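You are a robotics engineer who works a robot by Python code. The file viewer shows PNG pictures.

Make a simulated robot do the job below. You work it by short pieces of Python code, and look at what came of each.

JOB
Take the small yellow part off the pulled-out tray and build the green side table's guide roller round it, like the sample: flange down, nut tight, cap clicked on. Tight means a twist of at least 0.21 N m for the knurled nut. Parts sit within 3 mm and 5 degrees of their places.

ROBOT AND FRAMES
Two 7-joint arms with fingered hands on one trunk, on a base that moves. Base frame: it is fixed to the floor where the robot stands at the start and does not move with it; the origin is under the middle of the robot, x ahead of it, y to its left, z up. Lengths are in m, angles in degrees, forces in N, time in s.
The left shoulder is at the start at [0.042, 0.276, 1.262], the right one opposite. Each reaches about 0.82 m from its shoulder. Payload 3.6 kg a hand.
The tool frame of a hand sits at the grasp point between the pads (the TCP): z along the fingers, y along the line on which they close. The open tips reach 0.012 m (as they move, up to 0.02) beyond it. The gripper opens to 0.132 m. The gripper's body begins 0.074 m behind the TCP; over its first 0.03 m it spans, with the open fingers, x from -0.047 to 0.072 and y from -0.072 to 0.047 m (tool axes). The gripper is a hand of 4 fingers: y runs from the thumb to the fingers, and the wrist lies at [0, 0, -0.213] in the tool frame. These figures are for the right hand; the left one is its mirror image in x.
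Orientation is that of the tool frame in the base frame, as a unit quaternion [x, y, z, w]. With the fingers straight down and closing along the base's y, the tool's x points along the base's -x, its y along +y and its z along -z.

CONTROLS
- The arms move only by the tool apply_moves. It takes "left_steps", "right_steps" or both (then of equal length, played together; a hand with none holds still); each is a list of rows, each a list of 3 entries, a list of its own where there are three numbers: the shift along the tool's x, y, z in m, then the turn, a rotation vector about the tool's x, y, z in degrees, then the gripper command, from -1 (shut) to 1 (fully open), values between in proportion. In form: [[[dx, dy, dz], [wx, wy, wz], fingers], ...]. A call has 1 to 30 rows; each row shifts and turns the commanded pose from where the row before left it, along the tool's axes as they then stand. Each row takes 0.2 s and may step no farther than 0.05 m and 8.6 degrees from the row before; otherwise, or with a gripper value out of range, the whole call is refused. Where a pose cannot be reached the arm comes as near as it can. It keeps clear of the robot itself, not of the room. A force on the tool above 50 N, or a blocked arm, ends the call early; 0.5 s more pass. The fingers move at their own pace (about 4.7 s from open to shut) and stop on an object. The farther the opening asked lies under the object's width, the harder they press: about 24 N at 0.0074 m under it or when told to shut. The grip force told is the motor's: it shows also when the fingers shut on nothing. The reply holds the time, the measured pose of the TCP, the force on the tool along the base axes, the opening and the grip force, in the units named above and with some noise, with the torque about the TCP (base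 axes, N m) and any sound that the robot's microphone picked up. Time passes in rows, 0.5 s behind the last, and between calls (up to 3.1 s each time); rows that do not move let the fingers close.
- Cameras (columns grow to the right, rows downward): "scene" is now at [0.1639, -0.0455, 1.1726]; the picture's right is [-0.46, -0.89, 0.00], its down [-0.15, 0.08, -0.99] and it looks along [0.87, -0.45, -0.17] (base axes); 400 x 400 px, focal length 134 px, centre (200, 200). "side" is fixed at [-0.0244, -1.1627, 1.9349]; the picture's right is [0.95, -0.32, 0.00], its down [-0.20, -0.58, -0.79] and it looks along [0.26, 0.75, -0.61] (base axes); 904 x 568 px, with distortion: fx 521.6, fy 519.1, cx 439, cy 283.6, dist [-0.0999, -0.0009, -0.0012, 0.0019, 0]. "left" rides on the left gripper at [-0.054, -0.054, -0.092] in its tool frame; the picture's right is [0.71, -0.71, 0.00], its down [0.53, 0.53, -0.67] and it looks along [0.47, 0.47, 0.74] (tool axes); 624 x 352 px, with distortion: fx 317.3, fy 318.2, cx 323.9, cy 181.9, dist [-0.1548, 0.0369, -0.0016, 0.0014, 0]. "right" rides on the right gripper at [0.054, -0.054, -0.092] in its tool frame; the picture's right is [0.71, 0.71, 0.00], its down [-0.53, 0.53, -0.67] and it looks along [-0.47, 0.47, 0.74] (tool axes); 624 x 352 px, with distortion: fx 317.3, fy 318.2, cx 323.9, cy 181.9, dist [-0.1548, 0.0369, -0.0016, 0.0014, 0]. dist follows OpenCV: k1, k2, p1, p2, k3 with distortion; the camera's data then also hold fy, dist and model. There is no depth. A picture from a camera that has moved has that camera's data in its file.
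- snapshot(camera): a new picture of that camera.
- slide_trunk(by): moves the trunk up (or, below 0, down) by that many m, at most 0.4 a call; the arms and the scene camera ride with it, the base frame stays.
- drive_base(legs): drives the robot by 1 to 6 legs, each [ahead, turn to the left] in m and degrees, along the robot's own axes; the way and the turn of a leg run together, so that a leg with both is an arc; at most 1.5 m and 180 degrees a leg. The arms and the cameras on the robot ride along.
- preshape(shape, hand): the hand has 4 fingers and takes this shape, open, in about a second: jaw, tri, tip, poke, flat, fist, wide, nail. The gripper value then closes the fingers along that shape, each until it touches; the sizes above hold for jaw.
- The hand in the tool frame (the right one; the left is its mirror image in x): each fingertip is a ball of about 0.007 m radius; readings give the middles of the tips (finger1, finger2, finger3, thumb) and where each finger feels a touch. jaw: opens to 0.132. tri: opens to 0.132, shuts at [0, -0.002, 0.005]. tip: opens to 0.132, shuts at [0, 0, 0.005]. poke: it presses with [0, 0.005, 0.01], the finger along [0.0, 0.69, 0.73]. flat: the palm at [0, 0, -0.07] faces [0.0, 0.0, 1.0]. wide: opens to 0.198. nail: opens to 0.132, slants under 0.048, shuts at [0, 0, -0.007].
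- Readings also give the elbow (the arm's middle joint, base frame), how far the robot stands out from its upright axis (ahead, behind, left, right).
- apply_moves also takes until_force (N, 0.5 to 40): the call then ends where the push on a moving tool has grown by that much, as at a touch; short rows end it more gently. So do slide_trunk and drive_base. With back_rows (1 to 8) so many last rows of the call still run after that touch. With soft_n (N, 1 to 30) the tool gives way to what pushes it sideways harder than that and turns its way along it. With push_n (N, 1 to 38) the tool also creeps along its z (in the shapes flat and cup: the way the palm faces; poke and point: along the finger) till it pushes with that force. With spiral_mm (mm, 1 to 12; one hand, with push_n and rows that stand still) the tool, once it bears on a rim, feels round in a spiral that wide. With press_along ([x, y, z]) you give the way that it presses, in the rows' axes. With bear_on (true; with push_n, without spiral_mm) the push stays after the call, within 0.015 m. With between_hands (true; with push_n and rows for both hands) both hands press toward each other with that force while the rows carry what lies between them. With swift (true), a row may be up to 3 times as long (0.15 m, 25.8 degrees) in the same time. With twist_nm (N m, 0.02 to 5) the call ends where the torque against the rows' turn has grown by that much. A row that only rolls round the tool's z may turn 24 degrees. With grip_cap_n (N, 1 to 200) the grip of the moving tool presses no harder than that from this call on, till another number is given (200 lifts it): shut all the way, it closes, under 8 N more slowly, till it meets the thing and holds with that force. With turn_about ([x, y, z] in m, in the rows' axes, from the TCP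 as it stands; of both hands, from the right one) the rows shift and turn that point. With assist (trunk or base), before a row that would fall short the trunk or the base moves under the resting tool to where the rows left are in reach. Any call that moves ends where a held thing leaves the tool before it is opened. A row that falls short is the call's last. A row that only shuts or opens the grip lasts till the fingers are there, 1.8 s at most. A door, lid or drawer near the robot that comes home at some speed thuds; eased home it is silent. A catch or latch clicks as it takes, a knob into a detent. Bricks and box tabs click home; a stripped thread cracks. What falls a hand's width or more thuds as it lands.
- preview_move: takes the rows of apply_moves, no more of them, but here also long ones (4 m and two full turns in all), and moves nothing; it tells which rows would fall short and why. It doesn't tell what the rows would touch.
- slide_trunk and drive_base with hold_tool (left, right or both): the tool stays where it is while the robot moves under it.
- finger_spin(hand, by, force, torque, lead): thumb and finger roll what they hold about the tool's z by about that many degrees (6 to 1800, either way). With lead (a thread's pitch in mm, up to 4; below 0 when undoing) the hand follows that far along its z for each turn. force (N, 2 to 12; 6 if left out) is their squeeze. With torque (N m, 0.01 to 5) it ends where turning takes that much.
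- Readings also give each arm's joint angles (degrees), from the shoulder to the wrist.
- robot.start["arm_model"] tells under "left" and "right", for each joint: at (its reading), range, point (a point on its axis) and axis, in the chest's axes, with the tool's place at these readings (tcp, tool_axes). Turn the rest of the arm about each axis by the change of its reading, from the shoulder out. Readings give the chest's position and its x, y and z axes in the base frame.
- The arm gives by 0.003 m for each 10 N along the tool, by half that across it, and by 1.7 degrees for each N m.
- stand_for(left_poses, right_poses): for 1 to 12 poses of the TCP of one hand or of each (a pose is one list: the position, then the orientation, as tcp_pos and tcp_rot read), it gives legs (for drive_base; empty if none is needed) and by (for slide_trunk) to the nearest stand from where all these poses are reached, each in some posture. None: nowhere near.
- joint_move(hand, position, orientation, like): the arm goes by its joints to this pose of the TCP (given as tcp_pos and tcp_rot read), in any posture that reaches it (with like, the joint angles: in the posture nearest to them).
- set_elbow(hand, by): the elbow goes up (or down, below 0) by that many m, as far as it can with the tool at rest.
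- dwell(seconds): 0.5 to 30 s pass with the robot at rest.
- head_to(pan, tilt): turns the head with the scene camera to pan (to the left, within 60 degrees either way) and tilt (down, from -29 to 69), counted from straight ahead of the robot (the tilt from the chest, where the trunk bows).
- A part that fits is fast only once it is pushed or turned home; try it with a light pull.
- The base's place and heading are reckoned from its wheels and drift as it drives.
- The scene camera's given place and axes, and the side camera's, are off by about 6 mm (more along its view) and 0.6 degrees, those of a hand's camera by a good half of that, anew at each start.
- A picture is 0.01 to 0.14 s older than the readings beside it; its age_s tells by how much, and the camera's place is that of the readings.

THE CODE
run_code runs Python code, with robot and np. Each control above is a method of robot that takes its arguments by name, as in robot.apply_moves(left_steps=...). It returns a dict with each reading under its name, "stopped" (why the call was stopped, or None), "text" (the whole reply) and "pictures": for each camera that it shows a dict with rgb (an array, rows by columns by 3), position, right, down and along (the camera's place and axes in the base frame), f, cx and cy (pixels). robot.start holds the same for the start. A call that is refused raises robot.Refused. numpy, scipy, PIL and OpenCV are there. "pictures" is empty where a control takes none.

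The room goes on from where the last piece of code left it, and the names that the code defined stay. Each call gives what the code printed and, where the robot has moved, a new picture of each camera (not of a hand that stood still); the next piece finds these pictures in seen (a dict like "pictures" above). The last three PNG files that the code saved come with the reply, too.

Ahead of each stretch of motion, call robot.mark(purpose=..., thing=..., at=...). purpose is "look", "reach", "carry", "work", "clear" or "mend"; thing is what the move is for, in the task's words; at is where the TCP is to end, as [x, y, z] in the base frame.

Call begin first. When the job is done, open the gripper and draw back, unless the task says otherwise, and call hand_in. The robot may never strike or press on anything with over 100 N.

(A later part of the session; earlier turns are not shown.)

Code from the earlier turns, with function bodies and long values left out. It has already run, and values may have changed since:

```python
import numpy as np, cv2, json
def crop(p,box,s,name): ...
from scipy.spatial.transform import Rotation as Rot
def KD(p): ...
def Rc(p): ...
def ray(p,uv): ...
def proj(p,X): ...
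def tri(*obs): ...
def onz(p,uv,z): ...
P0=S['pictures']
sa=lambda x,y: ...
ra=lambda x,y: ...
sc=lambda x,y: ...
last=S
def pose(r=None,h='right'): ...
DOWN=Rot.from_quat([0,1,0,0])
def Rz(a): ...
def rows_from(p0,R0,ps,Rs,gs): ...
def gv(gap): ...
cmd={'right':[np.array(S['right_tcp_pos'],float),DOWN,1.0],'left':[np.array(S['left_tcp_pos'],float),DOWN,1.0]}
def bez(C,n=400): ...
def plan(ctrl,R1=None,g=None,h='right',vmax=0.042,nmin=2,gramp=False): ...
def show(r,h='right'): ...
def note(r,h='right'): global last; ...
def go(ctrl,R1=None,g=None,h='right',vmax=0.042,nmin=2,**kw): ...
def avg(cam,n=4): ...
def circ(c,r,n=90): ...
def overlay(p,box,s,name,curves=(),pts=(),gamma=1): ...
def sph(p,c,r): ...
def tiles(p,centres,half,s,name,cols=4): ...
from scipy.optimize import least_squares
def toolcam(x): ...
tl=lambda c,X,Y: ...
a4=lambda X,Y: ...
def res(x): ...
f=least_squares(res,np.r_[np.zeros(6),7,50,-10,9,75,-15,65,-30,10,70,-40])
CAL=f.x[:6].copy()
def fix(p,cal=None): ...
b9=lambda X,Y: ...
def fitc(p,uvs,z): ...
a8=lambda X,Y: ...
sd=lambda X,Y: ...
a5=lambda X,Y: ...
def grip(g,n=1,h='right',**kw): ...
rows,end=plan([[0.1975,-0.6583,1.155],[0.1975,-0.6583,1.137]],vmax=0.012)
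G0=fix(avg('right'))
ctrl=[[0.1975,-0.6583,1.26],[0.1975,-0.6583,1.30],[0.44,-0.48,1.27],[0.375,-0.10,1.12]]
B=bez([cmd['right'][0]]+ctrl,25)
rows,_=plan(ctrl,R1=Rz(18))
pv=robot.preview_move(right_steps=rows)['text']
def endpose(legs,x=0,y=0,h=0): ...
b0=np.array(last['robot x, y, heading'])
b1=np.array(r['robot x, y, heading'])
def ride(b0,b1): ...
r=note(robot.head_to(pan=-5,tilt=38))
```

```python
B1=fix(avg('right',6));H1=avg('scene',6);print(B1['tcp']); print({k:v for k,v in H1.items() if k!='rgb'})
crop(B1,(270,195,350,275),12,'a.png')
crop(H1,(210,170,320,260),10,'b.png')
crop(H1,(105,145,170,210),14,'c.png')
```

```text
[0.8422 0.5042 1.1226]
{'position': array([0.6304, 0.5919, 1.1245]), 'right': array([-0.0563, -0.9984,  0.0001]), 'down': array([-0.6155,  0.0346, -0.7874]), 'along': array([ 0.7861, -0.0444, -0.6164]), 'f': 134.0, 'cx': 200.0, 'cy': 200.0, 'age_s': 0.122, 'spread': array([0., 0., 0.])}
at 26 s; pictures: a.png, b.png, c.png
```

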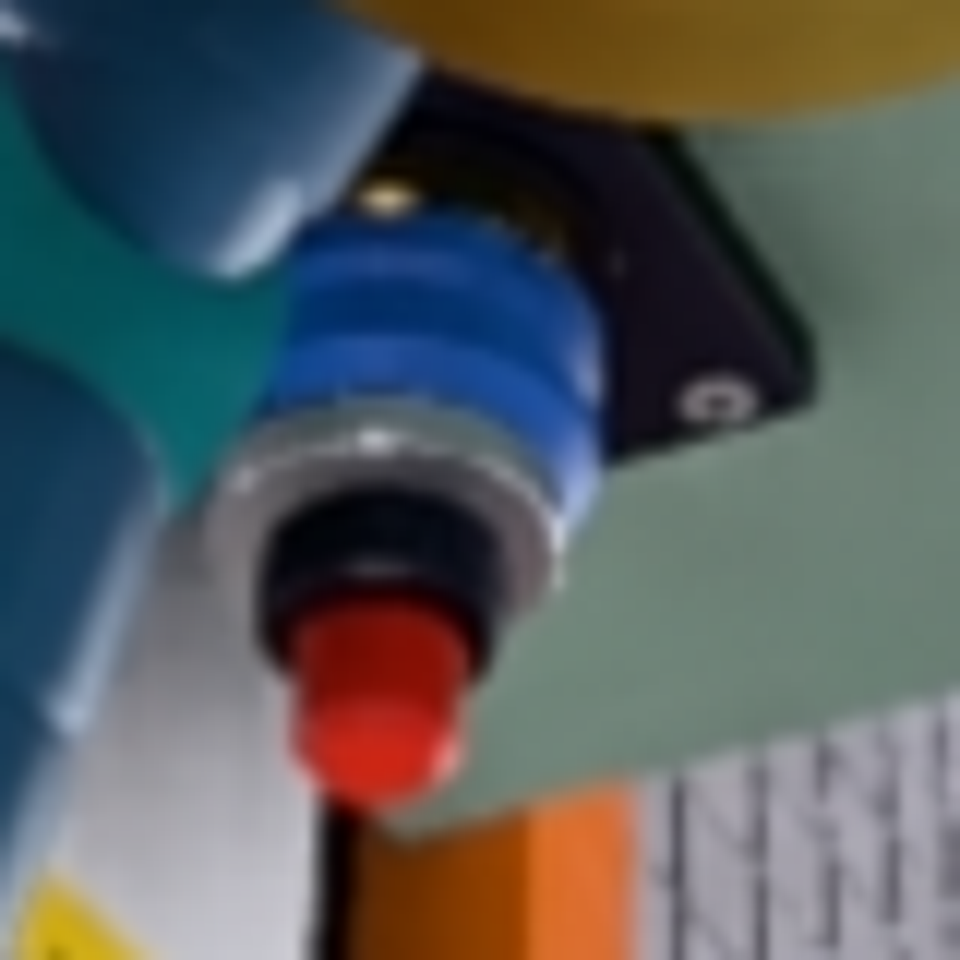

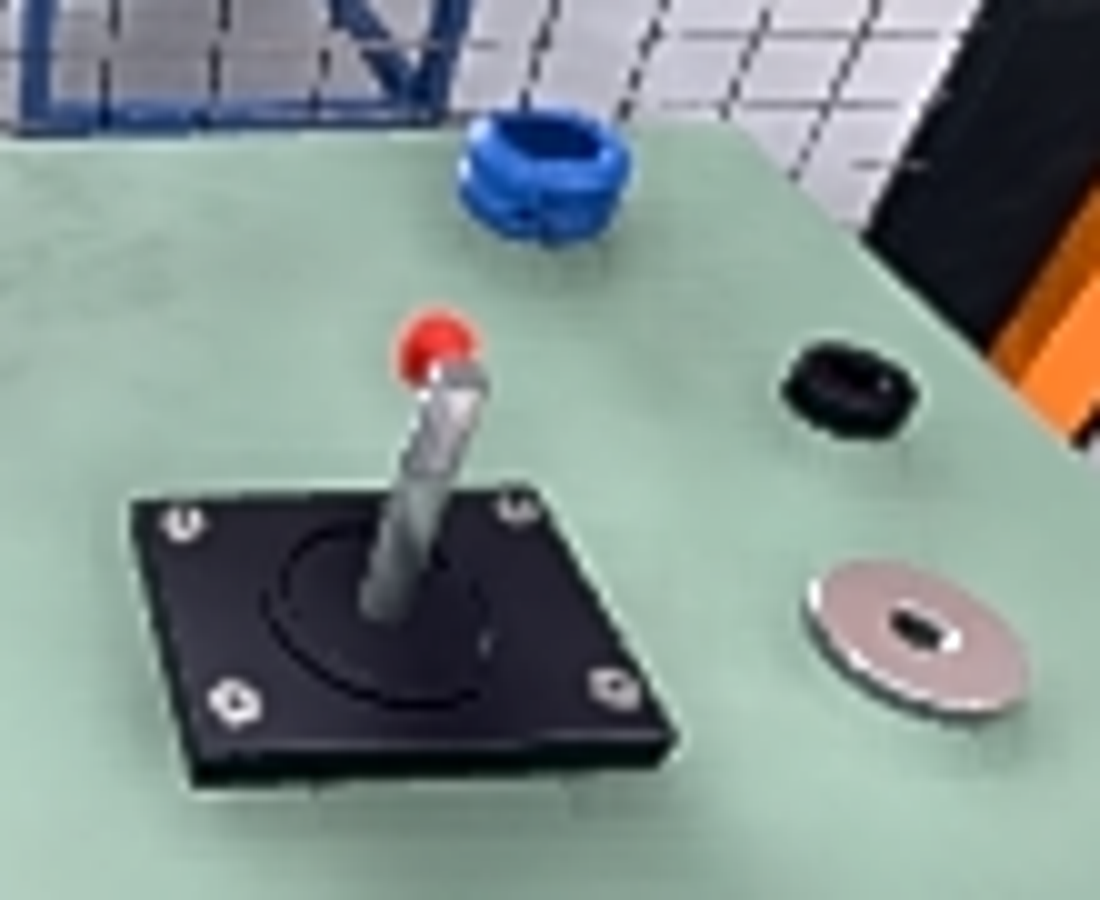

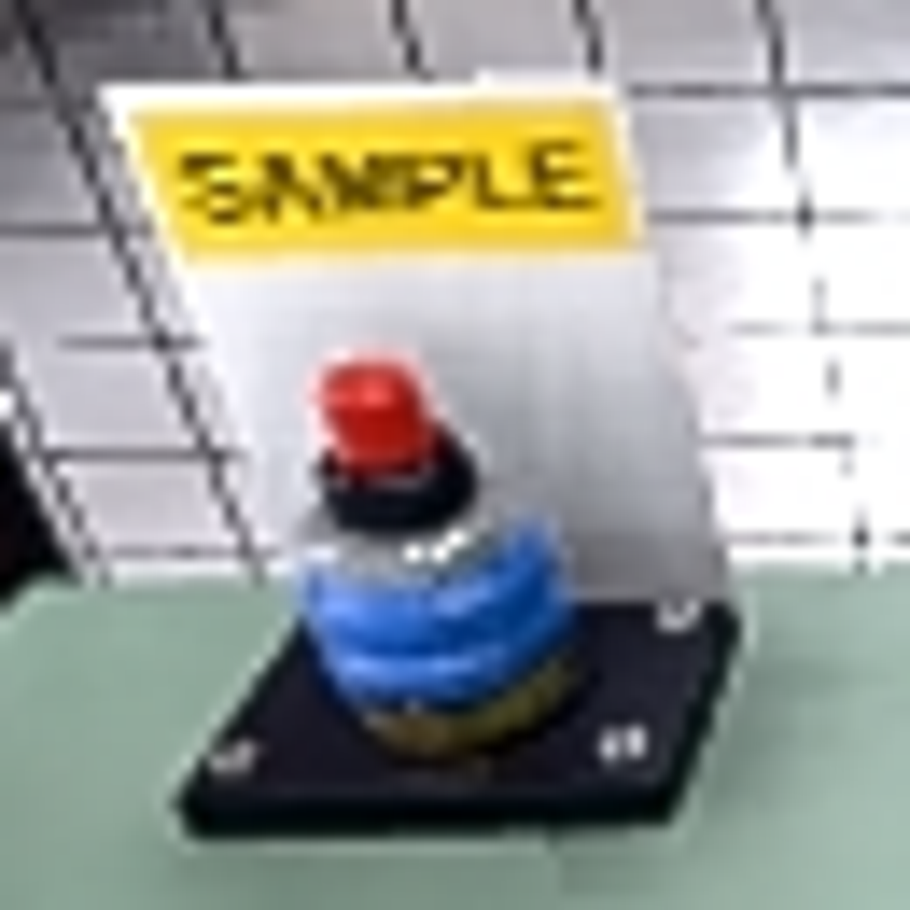

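```python
h10=lambda X,Y:(210+X/10,170+Y/10)
SD1=avg('side',6); print(SD1['position'],SD1['along'])
print('screw FL',*tri((H1,h10(183,522)),(B1,(303,17))))
print('posttop',*tri((H1,h10(460,373)),(SD1,sa(327,385))))
print('cap sample',*tri((H1,(105+368/14,145+385/14)),(B1,(270+372/12,195+750/12))))
for n,a,b in [('washer',(400,631),(922,631)),('nut',(574,635),(850,390)),('cap',(514,523),(438,350)),('roller',(712,547),(545,177))]:
    print(n,*tri((SD1,sa(*a)),(H1,h10(*b))))
for s_ in [(183,522),(517,508),(235,702),(615,686),(383,610)]: print(onz(H1,h10(*s_),0.84))
TC=toolcam(CAL); TC['rgb']=B1['rgb']
overlay(TC,(265,50,395,215),6,'a.png',[proj(TC,circ([0.0015,-0.001,-0.005],0.0152)),proj(TC,circ([0.0015,-0.001,-0.005],0.008)),proj(TC,circ([0.0015,-0.001,0.035],0.0228))])
crop(G0,(265,50,395,215),6,'b.png')
p,R=B1['tcp'],B1['Rt']
overlay(H1,(220,75,290,145),12,'c.png',[proj(H1,p+R.apply(circ([0.0015,-0.001,-0.005],0.0152))),proj(H1,p+R.apply(circ([0.0015,-0.001,0.035],0.0228)))])
```

```text
[-0.0244 -1.1627  1.9349] [ 0.2554  0.749  -0.6114]
screw FL [0.8681 0.506  0.8625] [0.0023, 0.0023]
posttop [0.8499 0.454  0.9273] [0.001, 0.001]
cap sample [1.014  0.7803 0.9405] [0.0016, 0.0016]
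washer [0.8353 0.3179 0.8473] [0.0023, 0.0023]
nut [0.9235 0.2816 0.8488] [0.0019, 0.0019]
cap [0.9505 0.4007 0.8472] [0.0014, 0.0014]
roller [1.0373 0.3294 0.8552] [0.0018, 0.0018]
[0.8865 0.4968 0.84  ]
[0.8864 0.3998 0.84  ]
[0.8264 0.4973 0.84  ]
[0.8257 0.4005 0.84  ]
[0.8525 0.4507 0.84  ]
at 26 s; pictures: a.png, b.png, c.png
```

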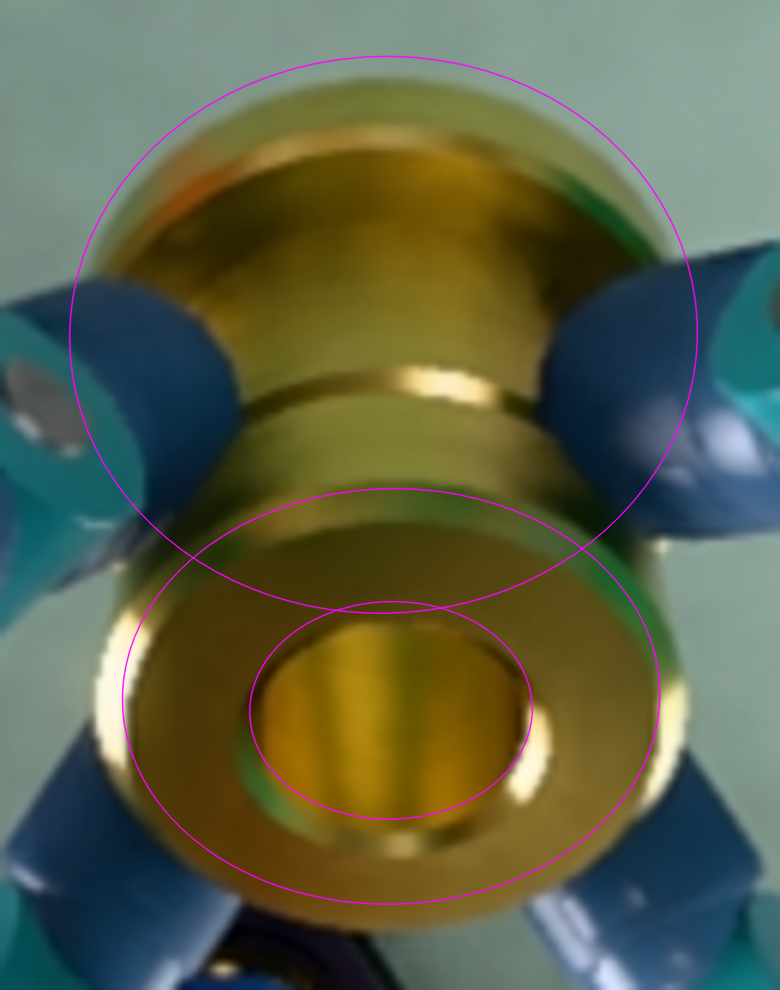

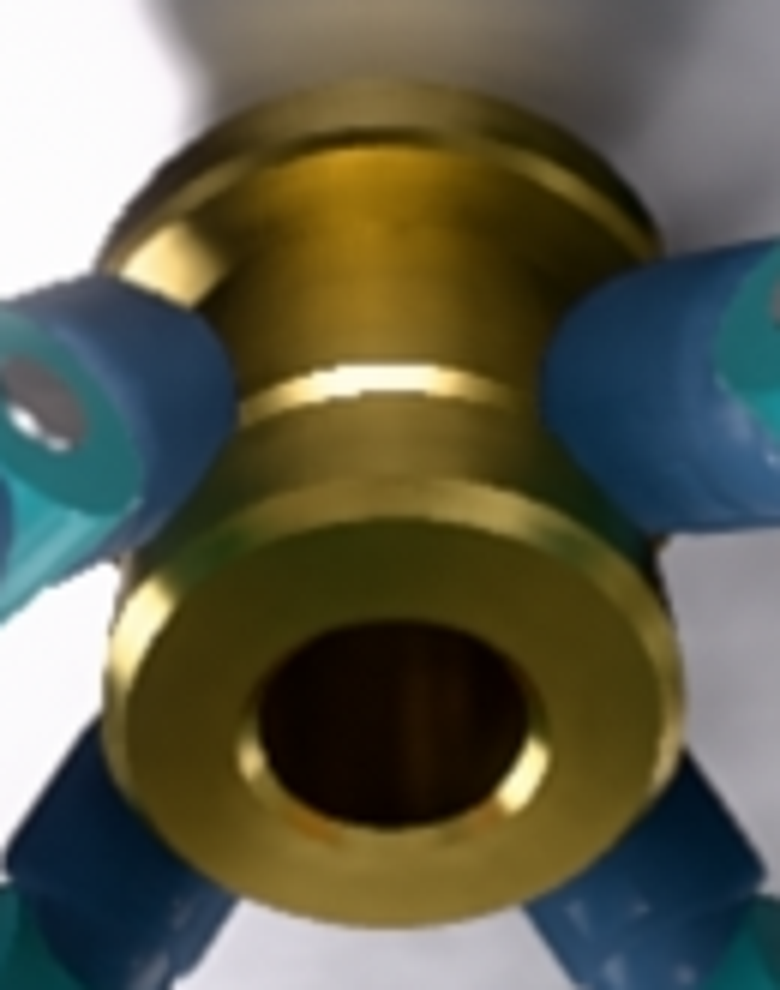

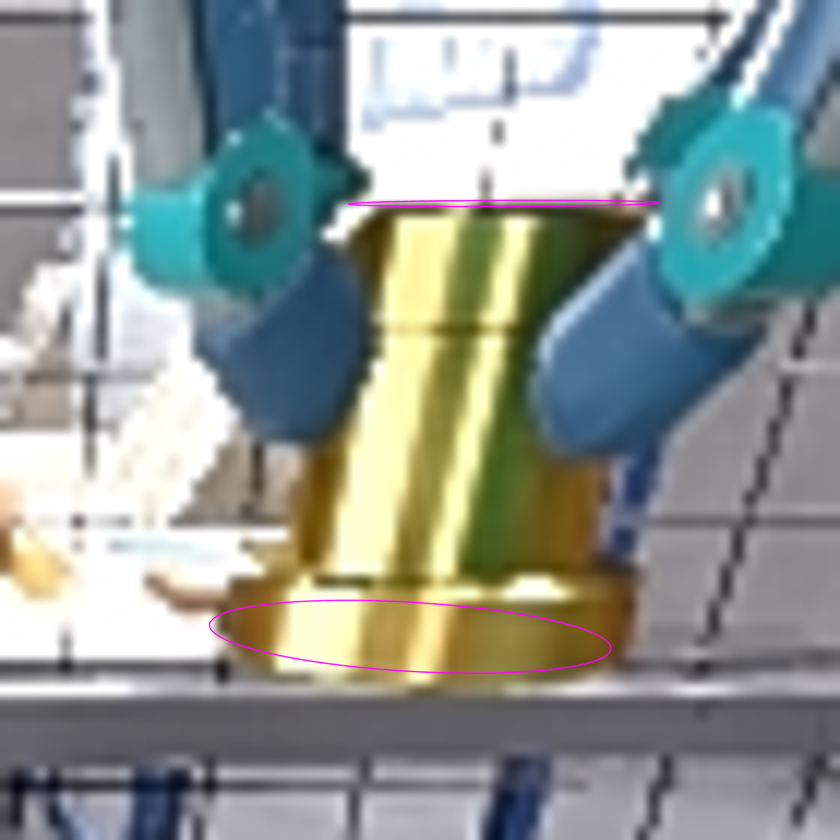

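```python
cmd['right'][0]=np.array([0.843,0.5045,1.121])
YAW=19.6
print((cmd['right'][1]*DOWN.inv()).as_rotvec(degrees=True),(B1['Rt']*DOWN.inv()).as_rotvec(degrees=True))
robot.mark(purpose='carry',thing='small yellow part',at=[0.85,0.456,0.89])
r=go([[0.846,0.47,1.10],[0.849,0.456,1.052]],vmax=0.025)
B2=fix(avg('right',6));H2=avg('scene',6);print(B2['tcp'])
crop(B2,(240,0,420,110),7,'a.png')
crop(B1,(270,0,370,40),10,'b.png')
```

```text
[ 0.   0.  19.7] [ 0.1658  0.0821 19.4322]
stopped: None
t: 27.9
right_tcp_pos: [0.8485, 0.4571, 1.0533]
right_tcp_rot: [-0.169, 0.986, 0.003, -0.001]
right_wrist_force: [0.3, 0.3, -2.8]
right_moment: [-0.01, 0.0, -0.01]
right_finger_gap: 0.0297
right_grasp_force: 20.1
right_shape: jaw
right_fingertips: [[0.0228, 0.0009, 0.005], [0.0007, 0.0196, 0.005], [-0.0181, -0.0006, 0.0055], [0.0002, -0.0212, 0.0048]]
right_touch: [[0.0186, -0.0021, 0.0052], [0.0, 0.016, 0.0049], [-0.0147, -0.0012, 0.0049], [-0.0003, -0.0185, 0.0045]]
right_joint angles: [86.6, 52.6, -76.9, 117.7, 94.7, -83.8, -25.3]
right_elbow: [0.7901, 0.1722, 1.295]
right joints allow a turn about the tool's z of: [200.0, -140.0]
trunk travel left (down, up): [-0.517, 0.159]
robot x, y, heading: [0.4622, 0.5936, 1.6]
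stands out: [0.542, 0.25, 0.548, 0.494]
chest position: [0.4663, 0.5947, 1.2389]
[0.8474 0.4567 1.0529]
at 28 s; pictures: scene, right, side, a.png, b.png
```

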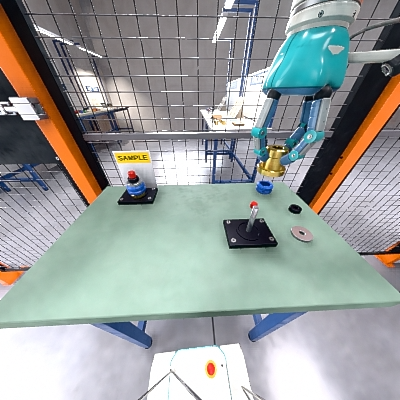

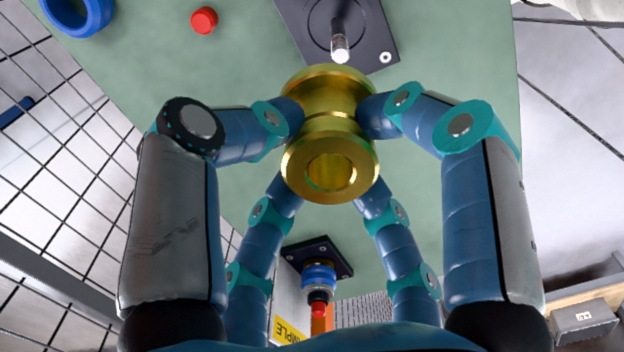

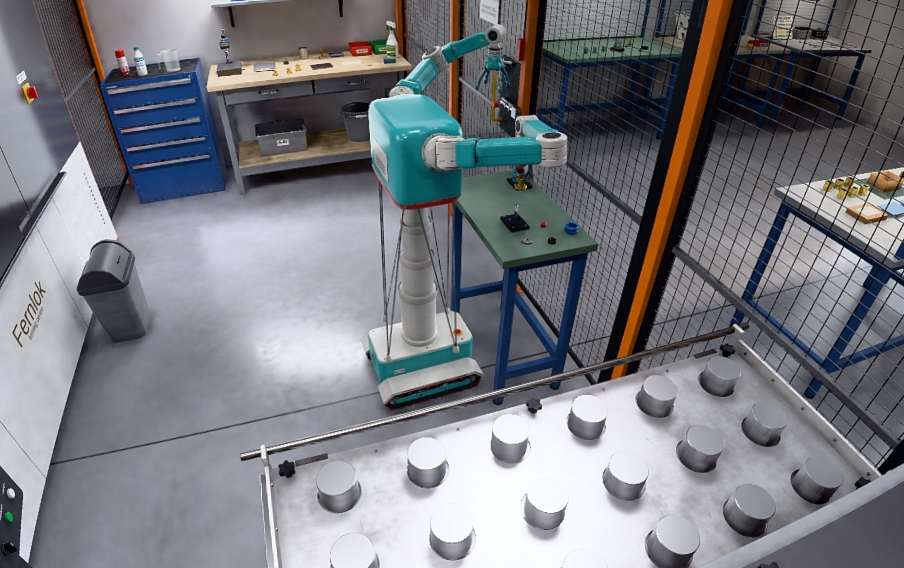

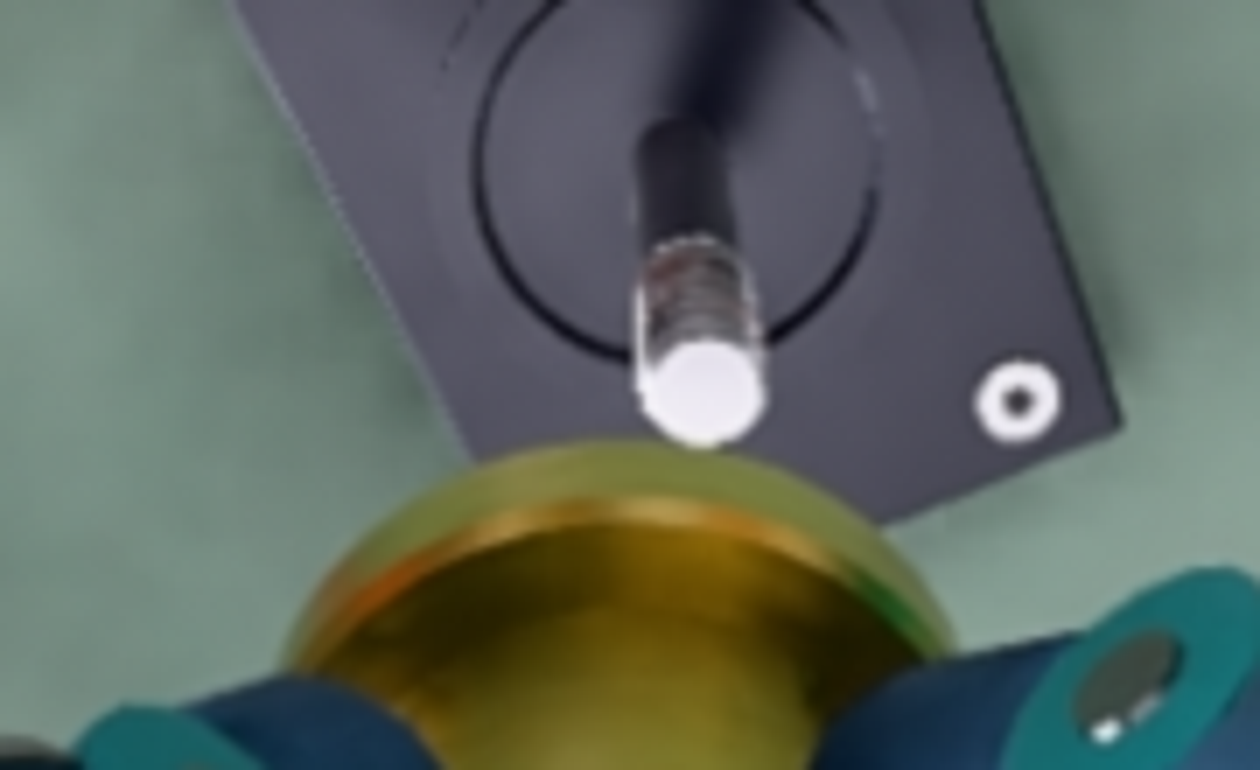

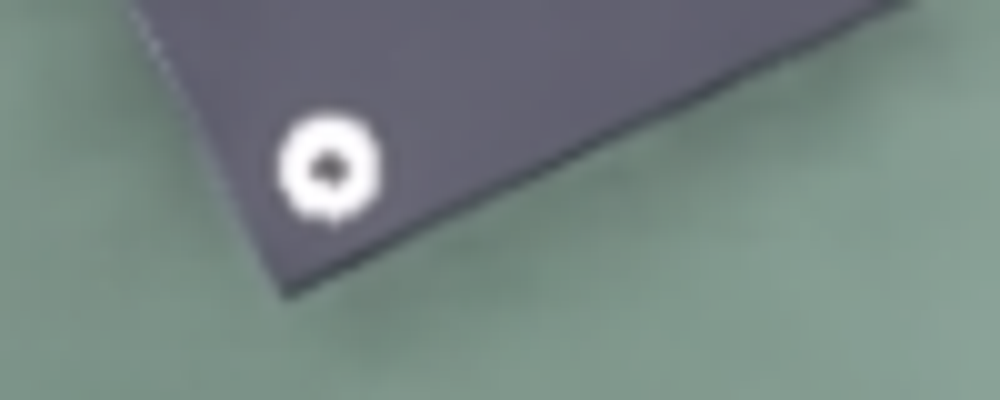

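```python
crop(B2,(270,228,365,325),10,'a.png')
crop(H2,(240,110,335,200),11,'b.png')
crop(B2,(30,0,230,50),7,'c.png')
```

```text
at 28 s; pictures: a.png, b.png, c.png
```

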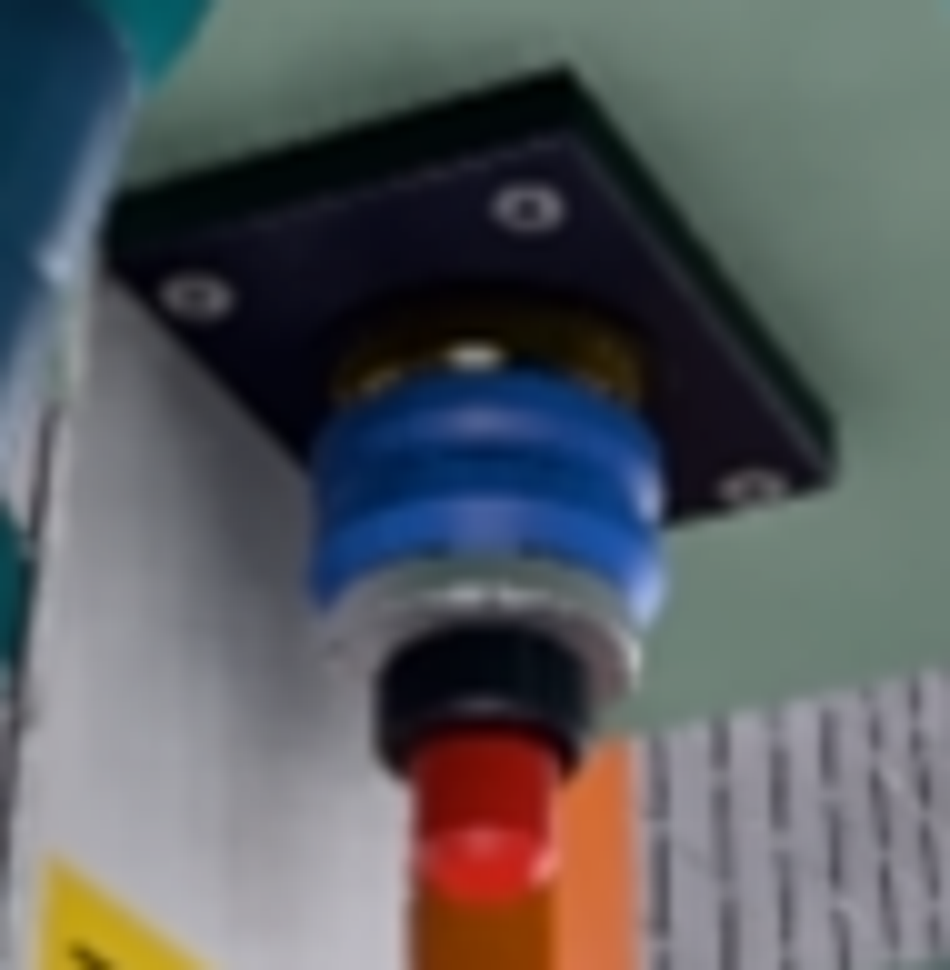

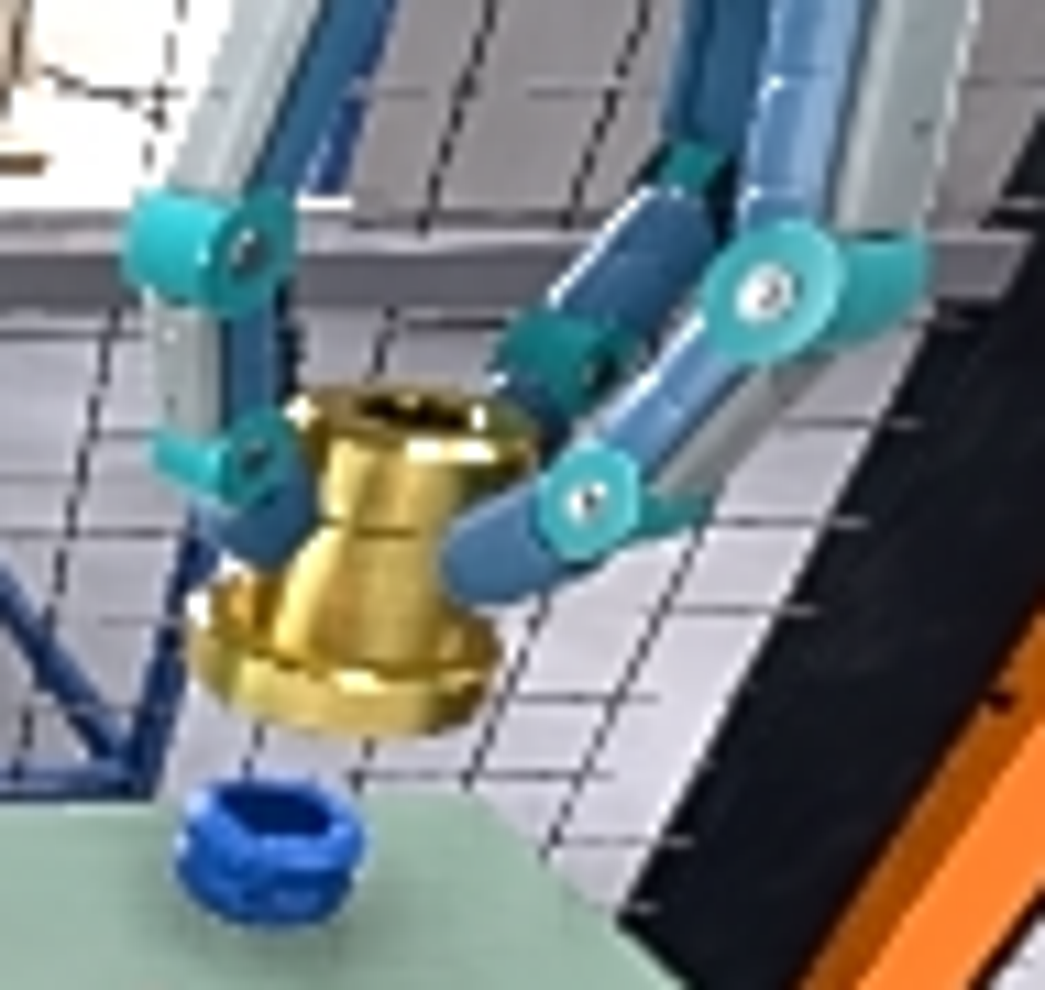

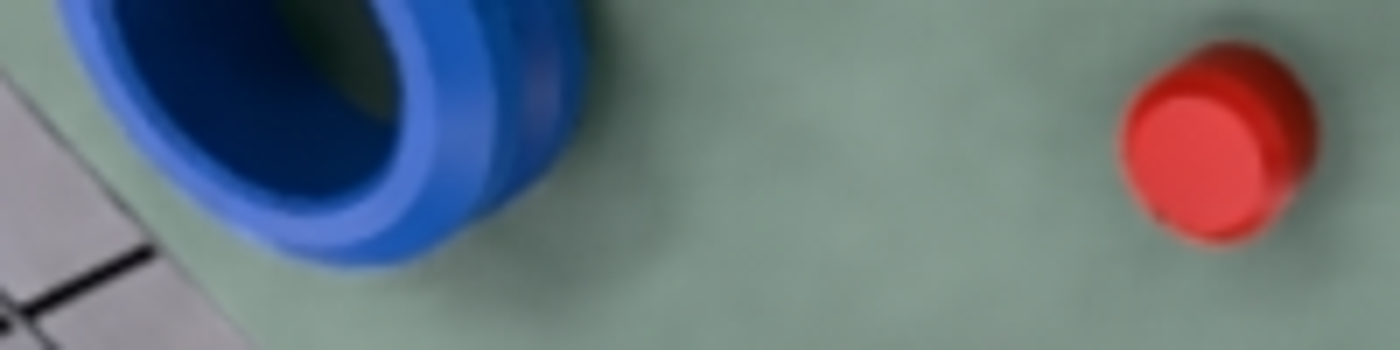

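```python
def adj(p,x):
    q=dict(p); M=Rc(p)@Rot.from_rotvec(x[3:6],degrees=True).as_matrix()
    q['position']=np.array(p['position'])+x[:3]/1000; q['right'],q['down'],q['along']=M.T; return q
def handcam(F,cal,n=np.zeros(6)):
    c=toolcam(cal); Rt=Rot.from_rotvec(n[3:],degrees=True)*F['Rt']; pt=F['tcp']+n[:3]/1000
    q=dict(F); q['position']=pt+Rt.apply(c['position'])
    for k in ('right','down','along'): q[k]=Rt.apply(c[k])
    q['tcp']=pt;q['Rt']=Rt; return q
HV={'P0':fix(P0['right']),'B1':B1,'B2':B2}
b7=lambda X,Y:(240+X/7,Y/7); s10=lambda X,Y:(270+X/10,228+Y/10); h14=lambda X,Y:(105+X/14,145+Y/14)
OBS=[('B1','FL',(270+33.0,16.8),.4),('B2','NL',b7(1018,401),.4),('B2','top',b7(702,394),.4),('B2','boss',b7(677,160),.6),
('H','FL',h10(183,522),.3),('H','FR',h10(517,508),.3),('H','NL',h10(235,702),.3),('H','NR',h10(615,686),.3),('H','top',h10(461,374),.5),('H','boss',h10(385,606),.7),
('B2','sNR',s10(528,208),.4),('B2','sFR',s10(197,296),.4),('B2','sNL',s10(753,490),.4),('B1','sNL',(270+718/12,195+403/12),.4),
('H','sNR',h14(623,745),.3),('H','sFR',h14(678,613),.4),('H','sNL',h14(231,757),.3),
('B2','scap',s10(484,868),.7),('B1','scap',(270+372/12,195+757/12),.7),('H','scap',h14(366,382),.6),
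('B2','cap',(30+1218/7,143/7),.7),('H','cap',h10(438,350),.6),('side','cap',sa(514,523),.5),('P0','cap',ra(413,468),.5),
('side','top',sa(327,385),.6),('P0','top',ra(610,555),.6),('P0','NR',ra(589,394),.5),('P0','FR',ra(515,434),.5),('P0','NL',ra(685,458),.5),('P0','sNR',ra(702,680),.6),
('side','NR',sa(302,543),.5),('side','FR',sa(392,527),.5),('side','NL',sa(239,467),.6),('side','sNR',sa(338,256),.6),
('side','washer',sa(400,631),.5),('H','washer',h10(922,631),.4),('P0','washer',ra(450,326),.5),
('side','nut',sa(574,635),.5),('H','nut',h10(850,390),.4),('P0','nut',ra(291,364),.5),
('side','roller',sa(712,547),.5),('H','roller',h10(545,177),.4),('P0','roller',ra(230,488),.5),
('H','bush@B1',(220+505/12,75+207/12),.8),('H','bush@B2',(240+420/11,110+412/11),.4),('B1','bush@B1',(265+392/6,50+732/6),.5)]
PAR={'hand':f.x.copy(),'scene':np.zeros(6),'side':np.zeros(6),'drift':np.zeros(3),'plate':np.array([850,455,0,30,48,850,930,852.]),'samp':np.array([1014,780,0,940.]),
 'cap':np.array([950,400,848.]),'washer':np.array([835,318,845.]),'nut':np.array([923,281,848.]),'roller':np.array([1037,330,855.]),'bush':np.array([1,-1,-6.])}
for k in HV: PAR['n'+k]=np.zeros(6)
def pt(P,n):
    def rect(c,k):
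        sx={'F':1,'N':-1}[k[0]];sy={'L':1,'R':-1}[k[1]]
        return (np.r_[c[:2],P['plate'][5]]+Rot.from_euler('z',c[2],degrees=True).apply([sx*P['plate'][3],sy*P['plate'][4],0]))/1000
    if n in('FL','FR','NL','NR'): return rect(P['plate'],n)
    if n in('sFL','sFR','sNL','sNR'): return rect(P['samp'],n[1:])
    if n=='top': return P['plate'][[0,1,6]]/1000
    if n=='boss': return P['plate'][[0,1,7]]/1000
    if n=='scap': return P['samp'][[0,1,3]]/1000
    if n.startswith('ax'): return np.r_[P['plate'][:2],P[n]]/1000
    if '@' in n:
        a,v=n.split('@'); c=handcam(HV[v],P['hand'],P['n'+v]); return c['tcp']+c['Rt'].apply(P[a]/1000)
    return P[n]/1000
EXTRA=[lambda P:(P['bush'][:2]-[1.8,-1.0])/0.7]
def BA(verbose=True):
    keys=list(PAR); idx=np.cumsum([0]+[len(PAR[k]) for k in keys])
    un=lambda x:{k:x[idx[i]:idx[i+1]] for i,k in enumerate(keys)}
    def rs(x):
        P=un(x); cams={k:handcam(HV[k],P['hand'],P['n'+k]) for k in HV}
        cams['H']=adj(H1,P['scene']); cams['side']=adj(SD1,P['side']); o=[]
        for v,n,uv,s in OBS:
            X=pt(P,n)
            if v in('side','P0'): X=Rot.from_euler('z',P['drift'][2],degrees=True).apply(X-[0.46,0.59,0])+[0.46,0.59,0]+np.r_[P['drift'][:2]/1000,0]
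            o+=list((proj(cams[v],X)[0]-uv)/s)
        o+=list(res(P['hand']))
        for k in('scene','side'): o+=list(P[k][:3]/6)+list(P[k][3:]/.6)
        o+=list(P['drift']/[30,30,3])
        for k in HV: o+=list(P['n'+k][:3]/.5)+list(P['n'+k][3:]/.12)
        for e in EXTRA: o+=list(e(P))
        return np.array(o)
    s=least_squares(rs,np.concatenate([PAR[k] for k in keys]),diff_step=None)
    sd_=un(np.sqrt(np.diag(np.linalg.pinv(s.jac.T@s.jac)))); PAR.update(un(s.x))
    for k in keys: print(k,PAR[k][:8].round(2),'+-',sd_[k][:8].round(2))
    print('cost',2*s.cost,len(s.fun)-len(s.x),[(o[0],o[1],s.fun[2*i:2*i+2].round(1)) for i,o in enumerate(OBS) if np.abs(s.fun[2*i:2*i+2]).max()>1.8])
BA()
```

```text
hand [-4.66  2.45  4.01 -0.27 -0.09 -0.    7.46 50.48] +- [0.39 0.34 0.76 0.13 0.14 0.09 0.19 0.33]
scene [ 2.6  -0.11 -1.24  0.58 -0.24  0.04] +- [1.93 1.75 1.6  0.31 0.23 0.16]
side [ 1.41  1.31 -0.12  0.28 -0.03  0.2 ] +- [5.63 5.6  5.69 0.17 0.18 0.38]
drift [ 9.69 -8.25 -0.35] +- [4.21 4.64 0.33]
plate [840.63 463.43  -0.49  27.67  43.69 867.39 939.9  863.36] +- [0.67 0.77 0.38 0.3  0.41 2.2  1.82 2.68]
samp [1012.62  778.91   -0.59  945.44] +- [2.03 3.01 0.47 1.85]
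cap [940.75 410.49 860.25] +- [1.44 0.91 2.64]
washer [830.47 331.47 858.69] +- [1.31 1.34 2.39]
nut [917.13 294.75 859.  ] +- [1.6  1.43 2.47]
roller [1027.07  341.24  867.22] +- [2.11 1.49 2.6 ]
bush [ 1.27 -0.63 -5.99] +- [0.41 0.43 0.83]
nP0 [-0.01 -0.01  0.   -0.02  0.03 -0.  ] +- [0.5  0.5  0.5  0.11 0.11 0.12]
nB1 [-0.01  0.08 -0.14  0.04 -0.01 -0.  ] +- [0.45 0.44 0.46 0.1  0.1  0.1 ]
nB2 [-0.01 -0.08  0.15  0.01 -0.02 -0.  ] +- [0.45 0.44 0.46 0.1  0.1  0.1 ]
cost 34.33403310197006 95 []
at 28 s; pictures: none, as the robot has not moved
```

```python
CAL=PAR['hand'][:6].copy()
POST=PAR['plate'][:2]/1000
off=B2['tcp']-cmd['right'][0]; bo=B2['Rt'].apply([0.0013,-0.0006,0.034]); print(off,bo)
xy=POST-off[:2]-bo[:2]; print(xy)
robot.mark(purpose='carry',thing='small yellow part',at=[xy[0],xy[1],0.897])
r=go([[*xy,1.025],[*xy,1.0],[*xy,0.981]],vmax=0.022)
B3=fix(avg('right',1));H3=avg('scene',3);print(B3['tcp']+B3['Rt'].apply([0.0013,-0.0006,0.034]))
Hc=adj(H3,PAR['scene'])
overlay(Hc,(225,160,295,245),12,'a.png',[proj(Hc,[[*POST,0.86],[*POST,1.0]])])
```

```text
[-0.0016  0.0007  0.0009] [-0.0011 -0.0008 -0.034 ]
[0.8433 0.4636]
stopped: None
t: 29.6
right_tcp_pos: [0.8424, 0.4648, 0.9823]
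right_tcp_rot: [-0.169, 0.986, 0.003, 0.0]
right_wrist_force: [0.7, 0.0, -3.4]
right_moment: [-0.02, -0.01, 0.01]
right_finger_gap: 0.0297
right_grasp_force: 20.0
right_shape: jaw
right_fingertips: [[0.0228, 0.0009, 0.005], [0.0007, 0.0196, 0.005], [-0.0181, -0.0006, 0.0055], [0.0002, -0.0212, 0.0048]]
right_touch: [[0.0186, -0.001, 0.0047], [-0.0004, 0.0162, 0.0045], [-0.0149, -0.0009, 0.0054], [-0.0001, -0.0181, 0.0049]]
right_joint angles: [81.2, 48.7, -83.0, 117.0, 85.5, -78.1, -22.8]
right_elbow: [0.7971, 0.1838, 1.2574]
right joints allow a turn about the tool's z of: [190.0, -150.0]
trunk travel left (down, up): [-0.517, 0.159]
robot x, y, heading: [0.4622, 0.5936, 1.6]
stands out: [0.543, 0.255, 0.548, 0.487]
chest position: [0.4665, 0.5942, 1.239]
[0.8404 0.4614 0.9482]
at 30 s; pictures: scene, right, side, a.png
```

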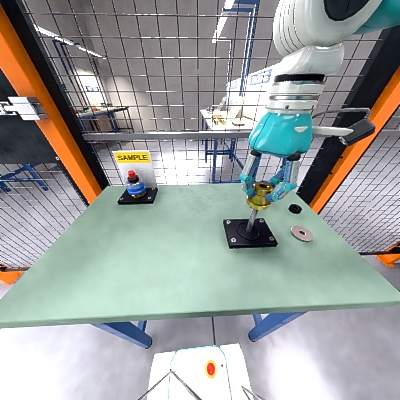

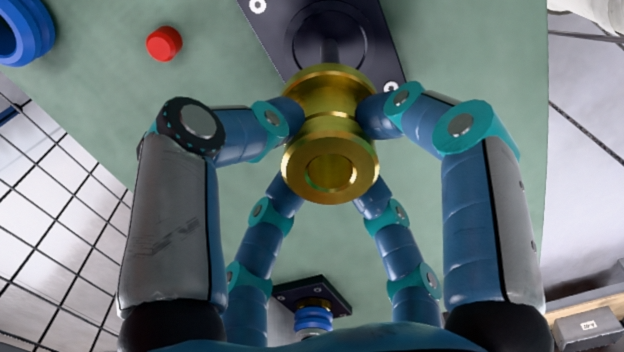

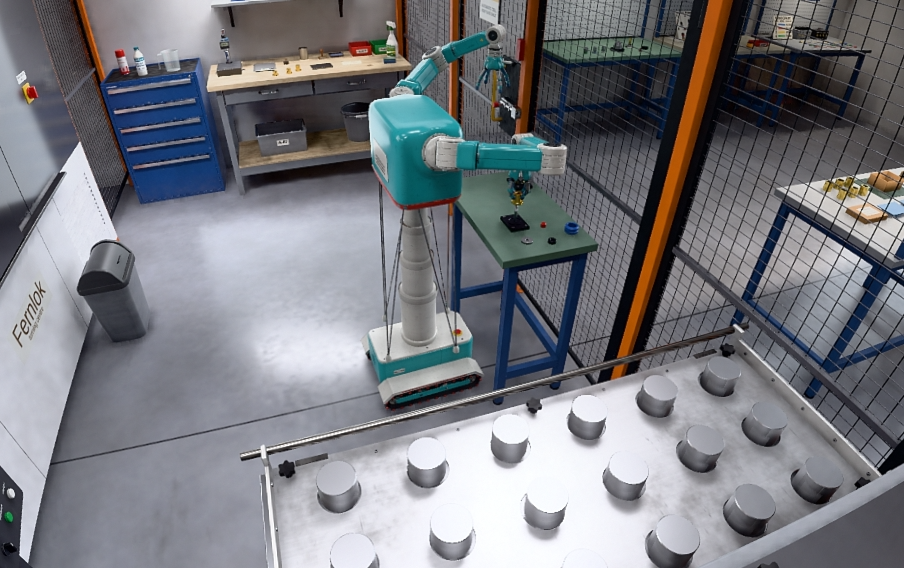

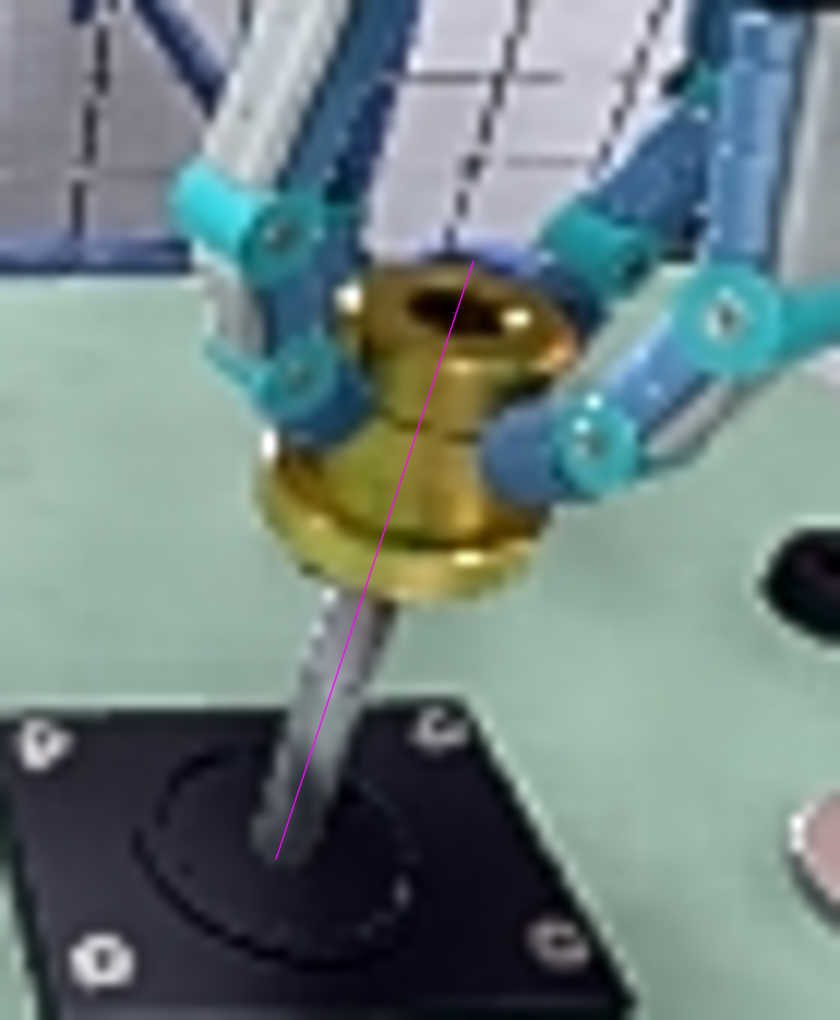

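```python
B3=fix(avg('right',6)); rB3=last
overlay(B3,(235,0,415,110),7,'a.png',[proj(B3,circ([*POST,0.8634],0.0235))],proj(B3,[pt(PAR,k) for k in('FR','NL','boss')]))
crop(B3,(0,0,200,75),7,'b.png')
crop(B3,(265,265,360,340),10,'c.png')
```

```text
at 30 s; pictures: a.png, b.png, c.png
```

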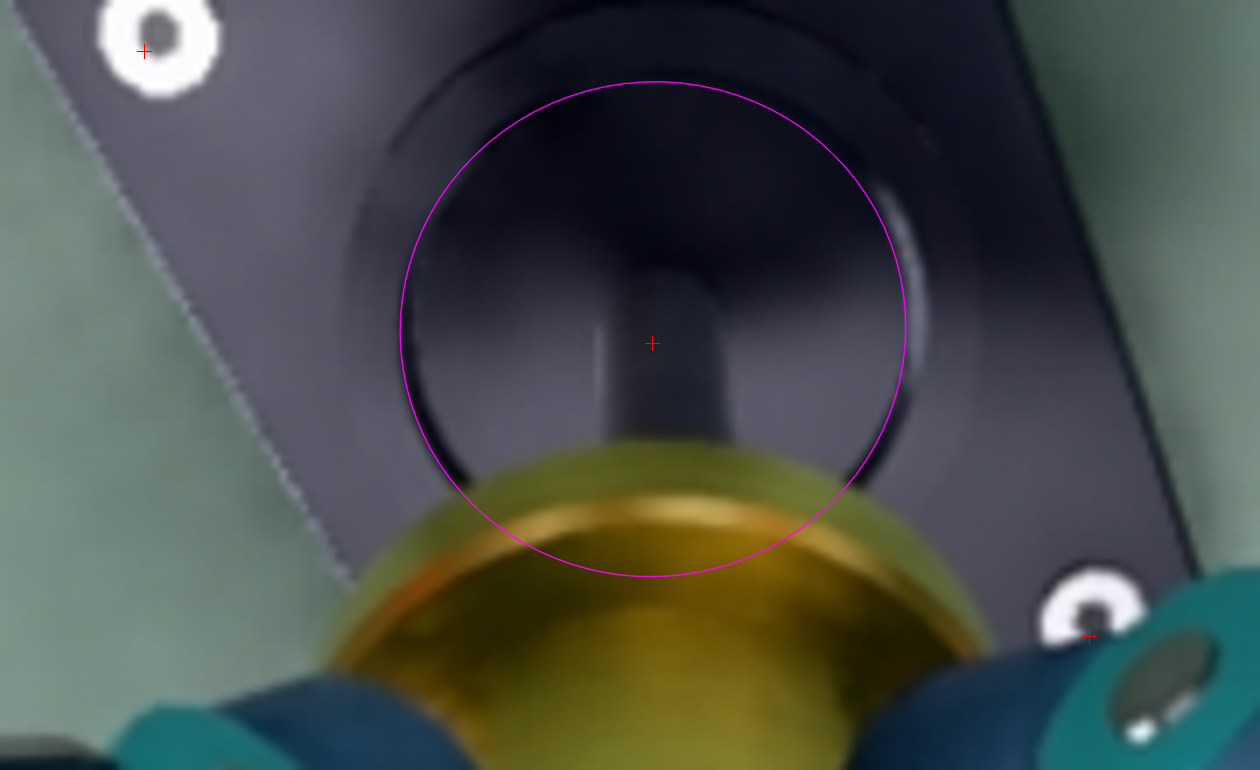

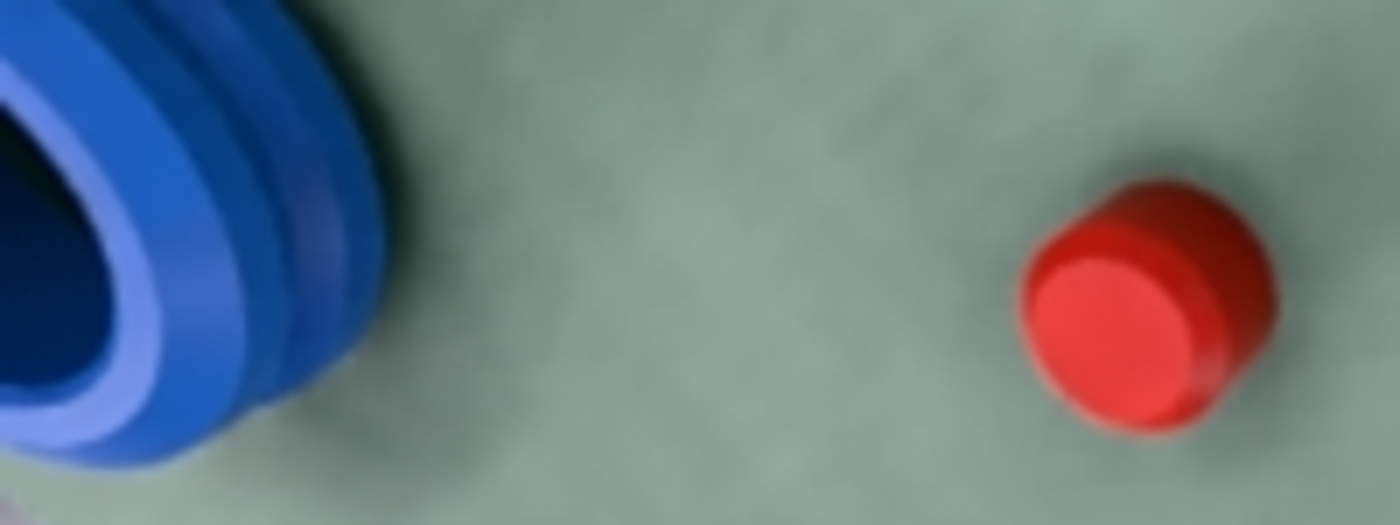

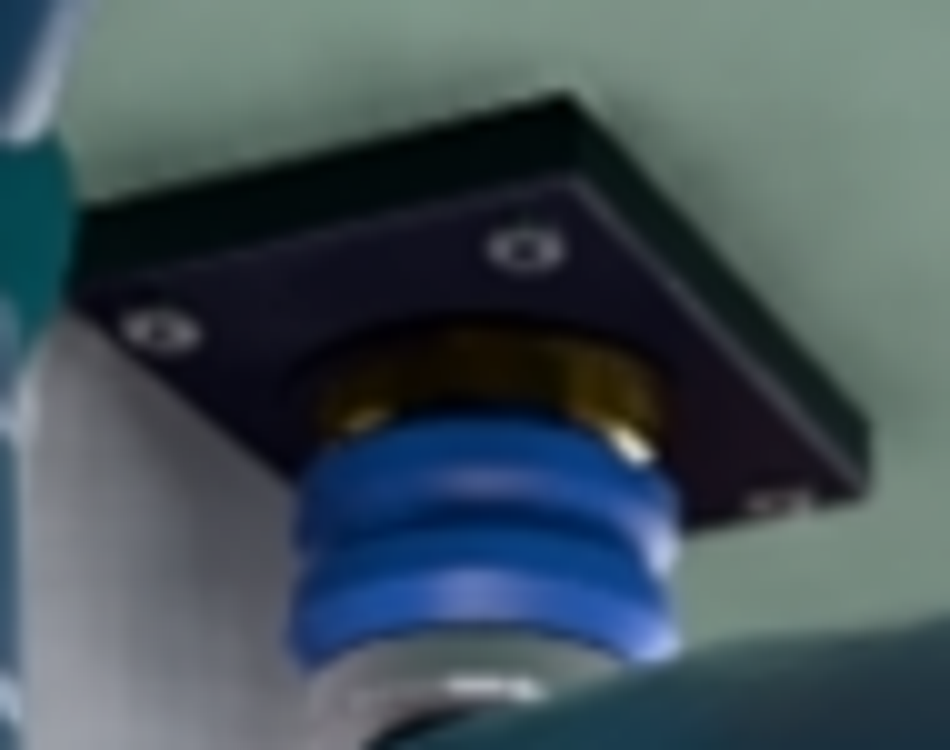

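```python
def addview(n,F,r=None):
    F=dict(F)
    if r is not None: F['tcp']=(F['tcp']+np.array(r['right_tcp_pos'])+[-0.001,0,0])/2
    HV[n]=F; PAR['n'+n]=np.zeros(6)
def cam(n): return handcam(HV[n],PAR['hand'],PAR['n'+n])
addview('B3',B3,rB3)
c7=lambda X,Y:(235+X/7,Y/7)
PAR['captop']=np.array([940,410,868.])
OBS+=[('B3','FR',c7(159,35),.4),('B3','NL',c7(1093,620),.4),('B3','cap',(1149/7,306/7),.8),('B3','captop',(1112/7,341/7),.5),('B2','captop',(30+1198/7,164/7),.5),
('B3','sNR',(265+52.6,265+24.9),.4),('B3','sFR',(265+16.1,265+33.0),.4),('B3','sNL',(265+78.3,265+49.8),.6),('H','bush@B3',(225+458/12,160+315/12),.3)]
BA()
c=cam('B3'); print(c['tcp'],c['tcp']+c['Rt'].apply([*PAR['bush'][:2]/1000,0.034]),PAR['plate'][:2])
```

```text
hand [-4.55  2.29  3.76 -0.28 -0.08  0.01  7.42 50.61] +- [0.37 0.34 0.73 0.11 0.14 0.09 0.19 0.32]
scene [ 0.63  1.63 -1.86  0.56 -0.24  0.11] +- [1.59 1.54 1.51 0.28 0.22 0.15]
side [ 1.05  0.24 -0.08  0.29 -0.01  0.22] +- [5.62 5.57 5.69 0.16 0.18 0.38]
drift [12.95 -5.67 -0.29] +- [3.76 4.1  0.31]
plate [840.24 464.29  -0.71  27.96  43.87 864.5  937.49 860.15] +- [0.54 0.64 0.29 0.24 0.3  1.57 1.42 2.21]
samp [1013.98  782.25   -0.52  943.34] +- [1.69 2.39 0.38 1.45]
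cap [940.91 410.81 857.13] +- [1.26 0.72 2.13]
washer [829.65 331.47 855.89] +- [1.22 1.23 1.91]
nut [916.78 294.52 856.2 ] +- [1.5  1.31 2.03]
roller [1027.41  341.22  864.44] +- [1.96 1.41 2.2 ]
bush [ 0.88 -0.24 -5.37] +- [0.37 0.39 0.79]
nP0 [-0.01 -0.    0.   -0.01  0.03  0.  ] +- [0.5  0.5  0.5  0.11 0.11 0.12]
nB1 [-0.1   0.26 -0.2   0.06  0.03  0.01] +- [0.43 0.42 0.46 0.1  0.1  0.1 ]
nB2 [-0.36  0.1  -0.29 -0.    0.02 -0.04] +- [0.38 0.37 0.4  0.09 0.1  0.09]
nB3 [ 0.47 -0.37  0.5   0.   -0.07  0.02] +- [0.38 0.37 0.45 0.1  0.1  0.09]
captop [941.7  411.08 864.57] +- [2.39 0.71 4.22]
cost 45.069483339655925 110 []
[0.8419 0.4631 0.9828] [0.8411 0.4628 0.9488] [840.2394 464.2933]
at 30 s; pictures: none, as the robot has not moved
```

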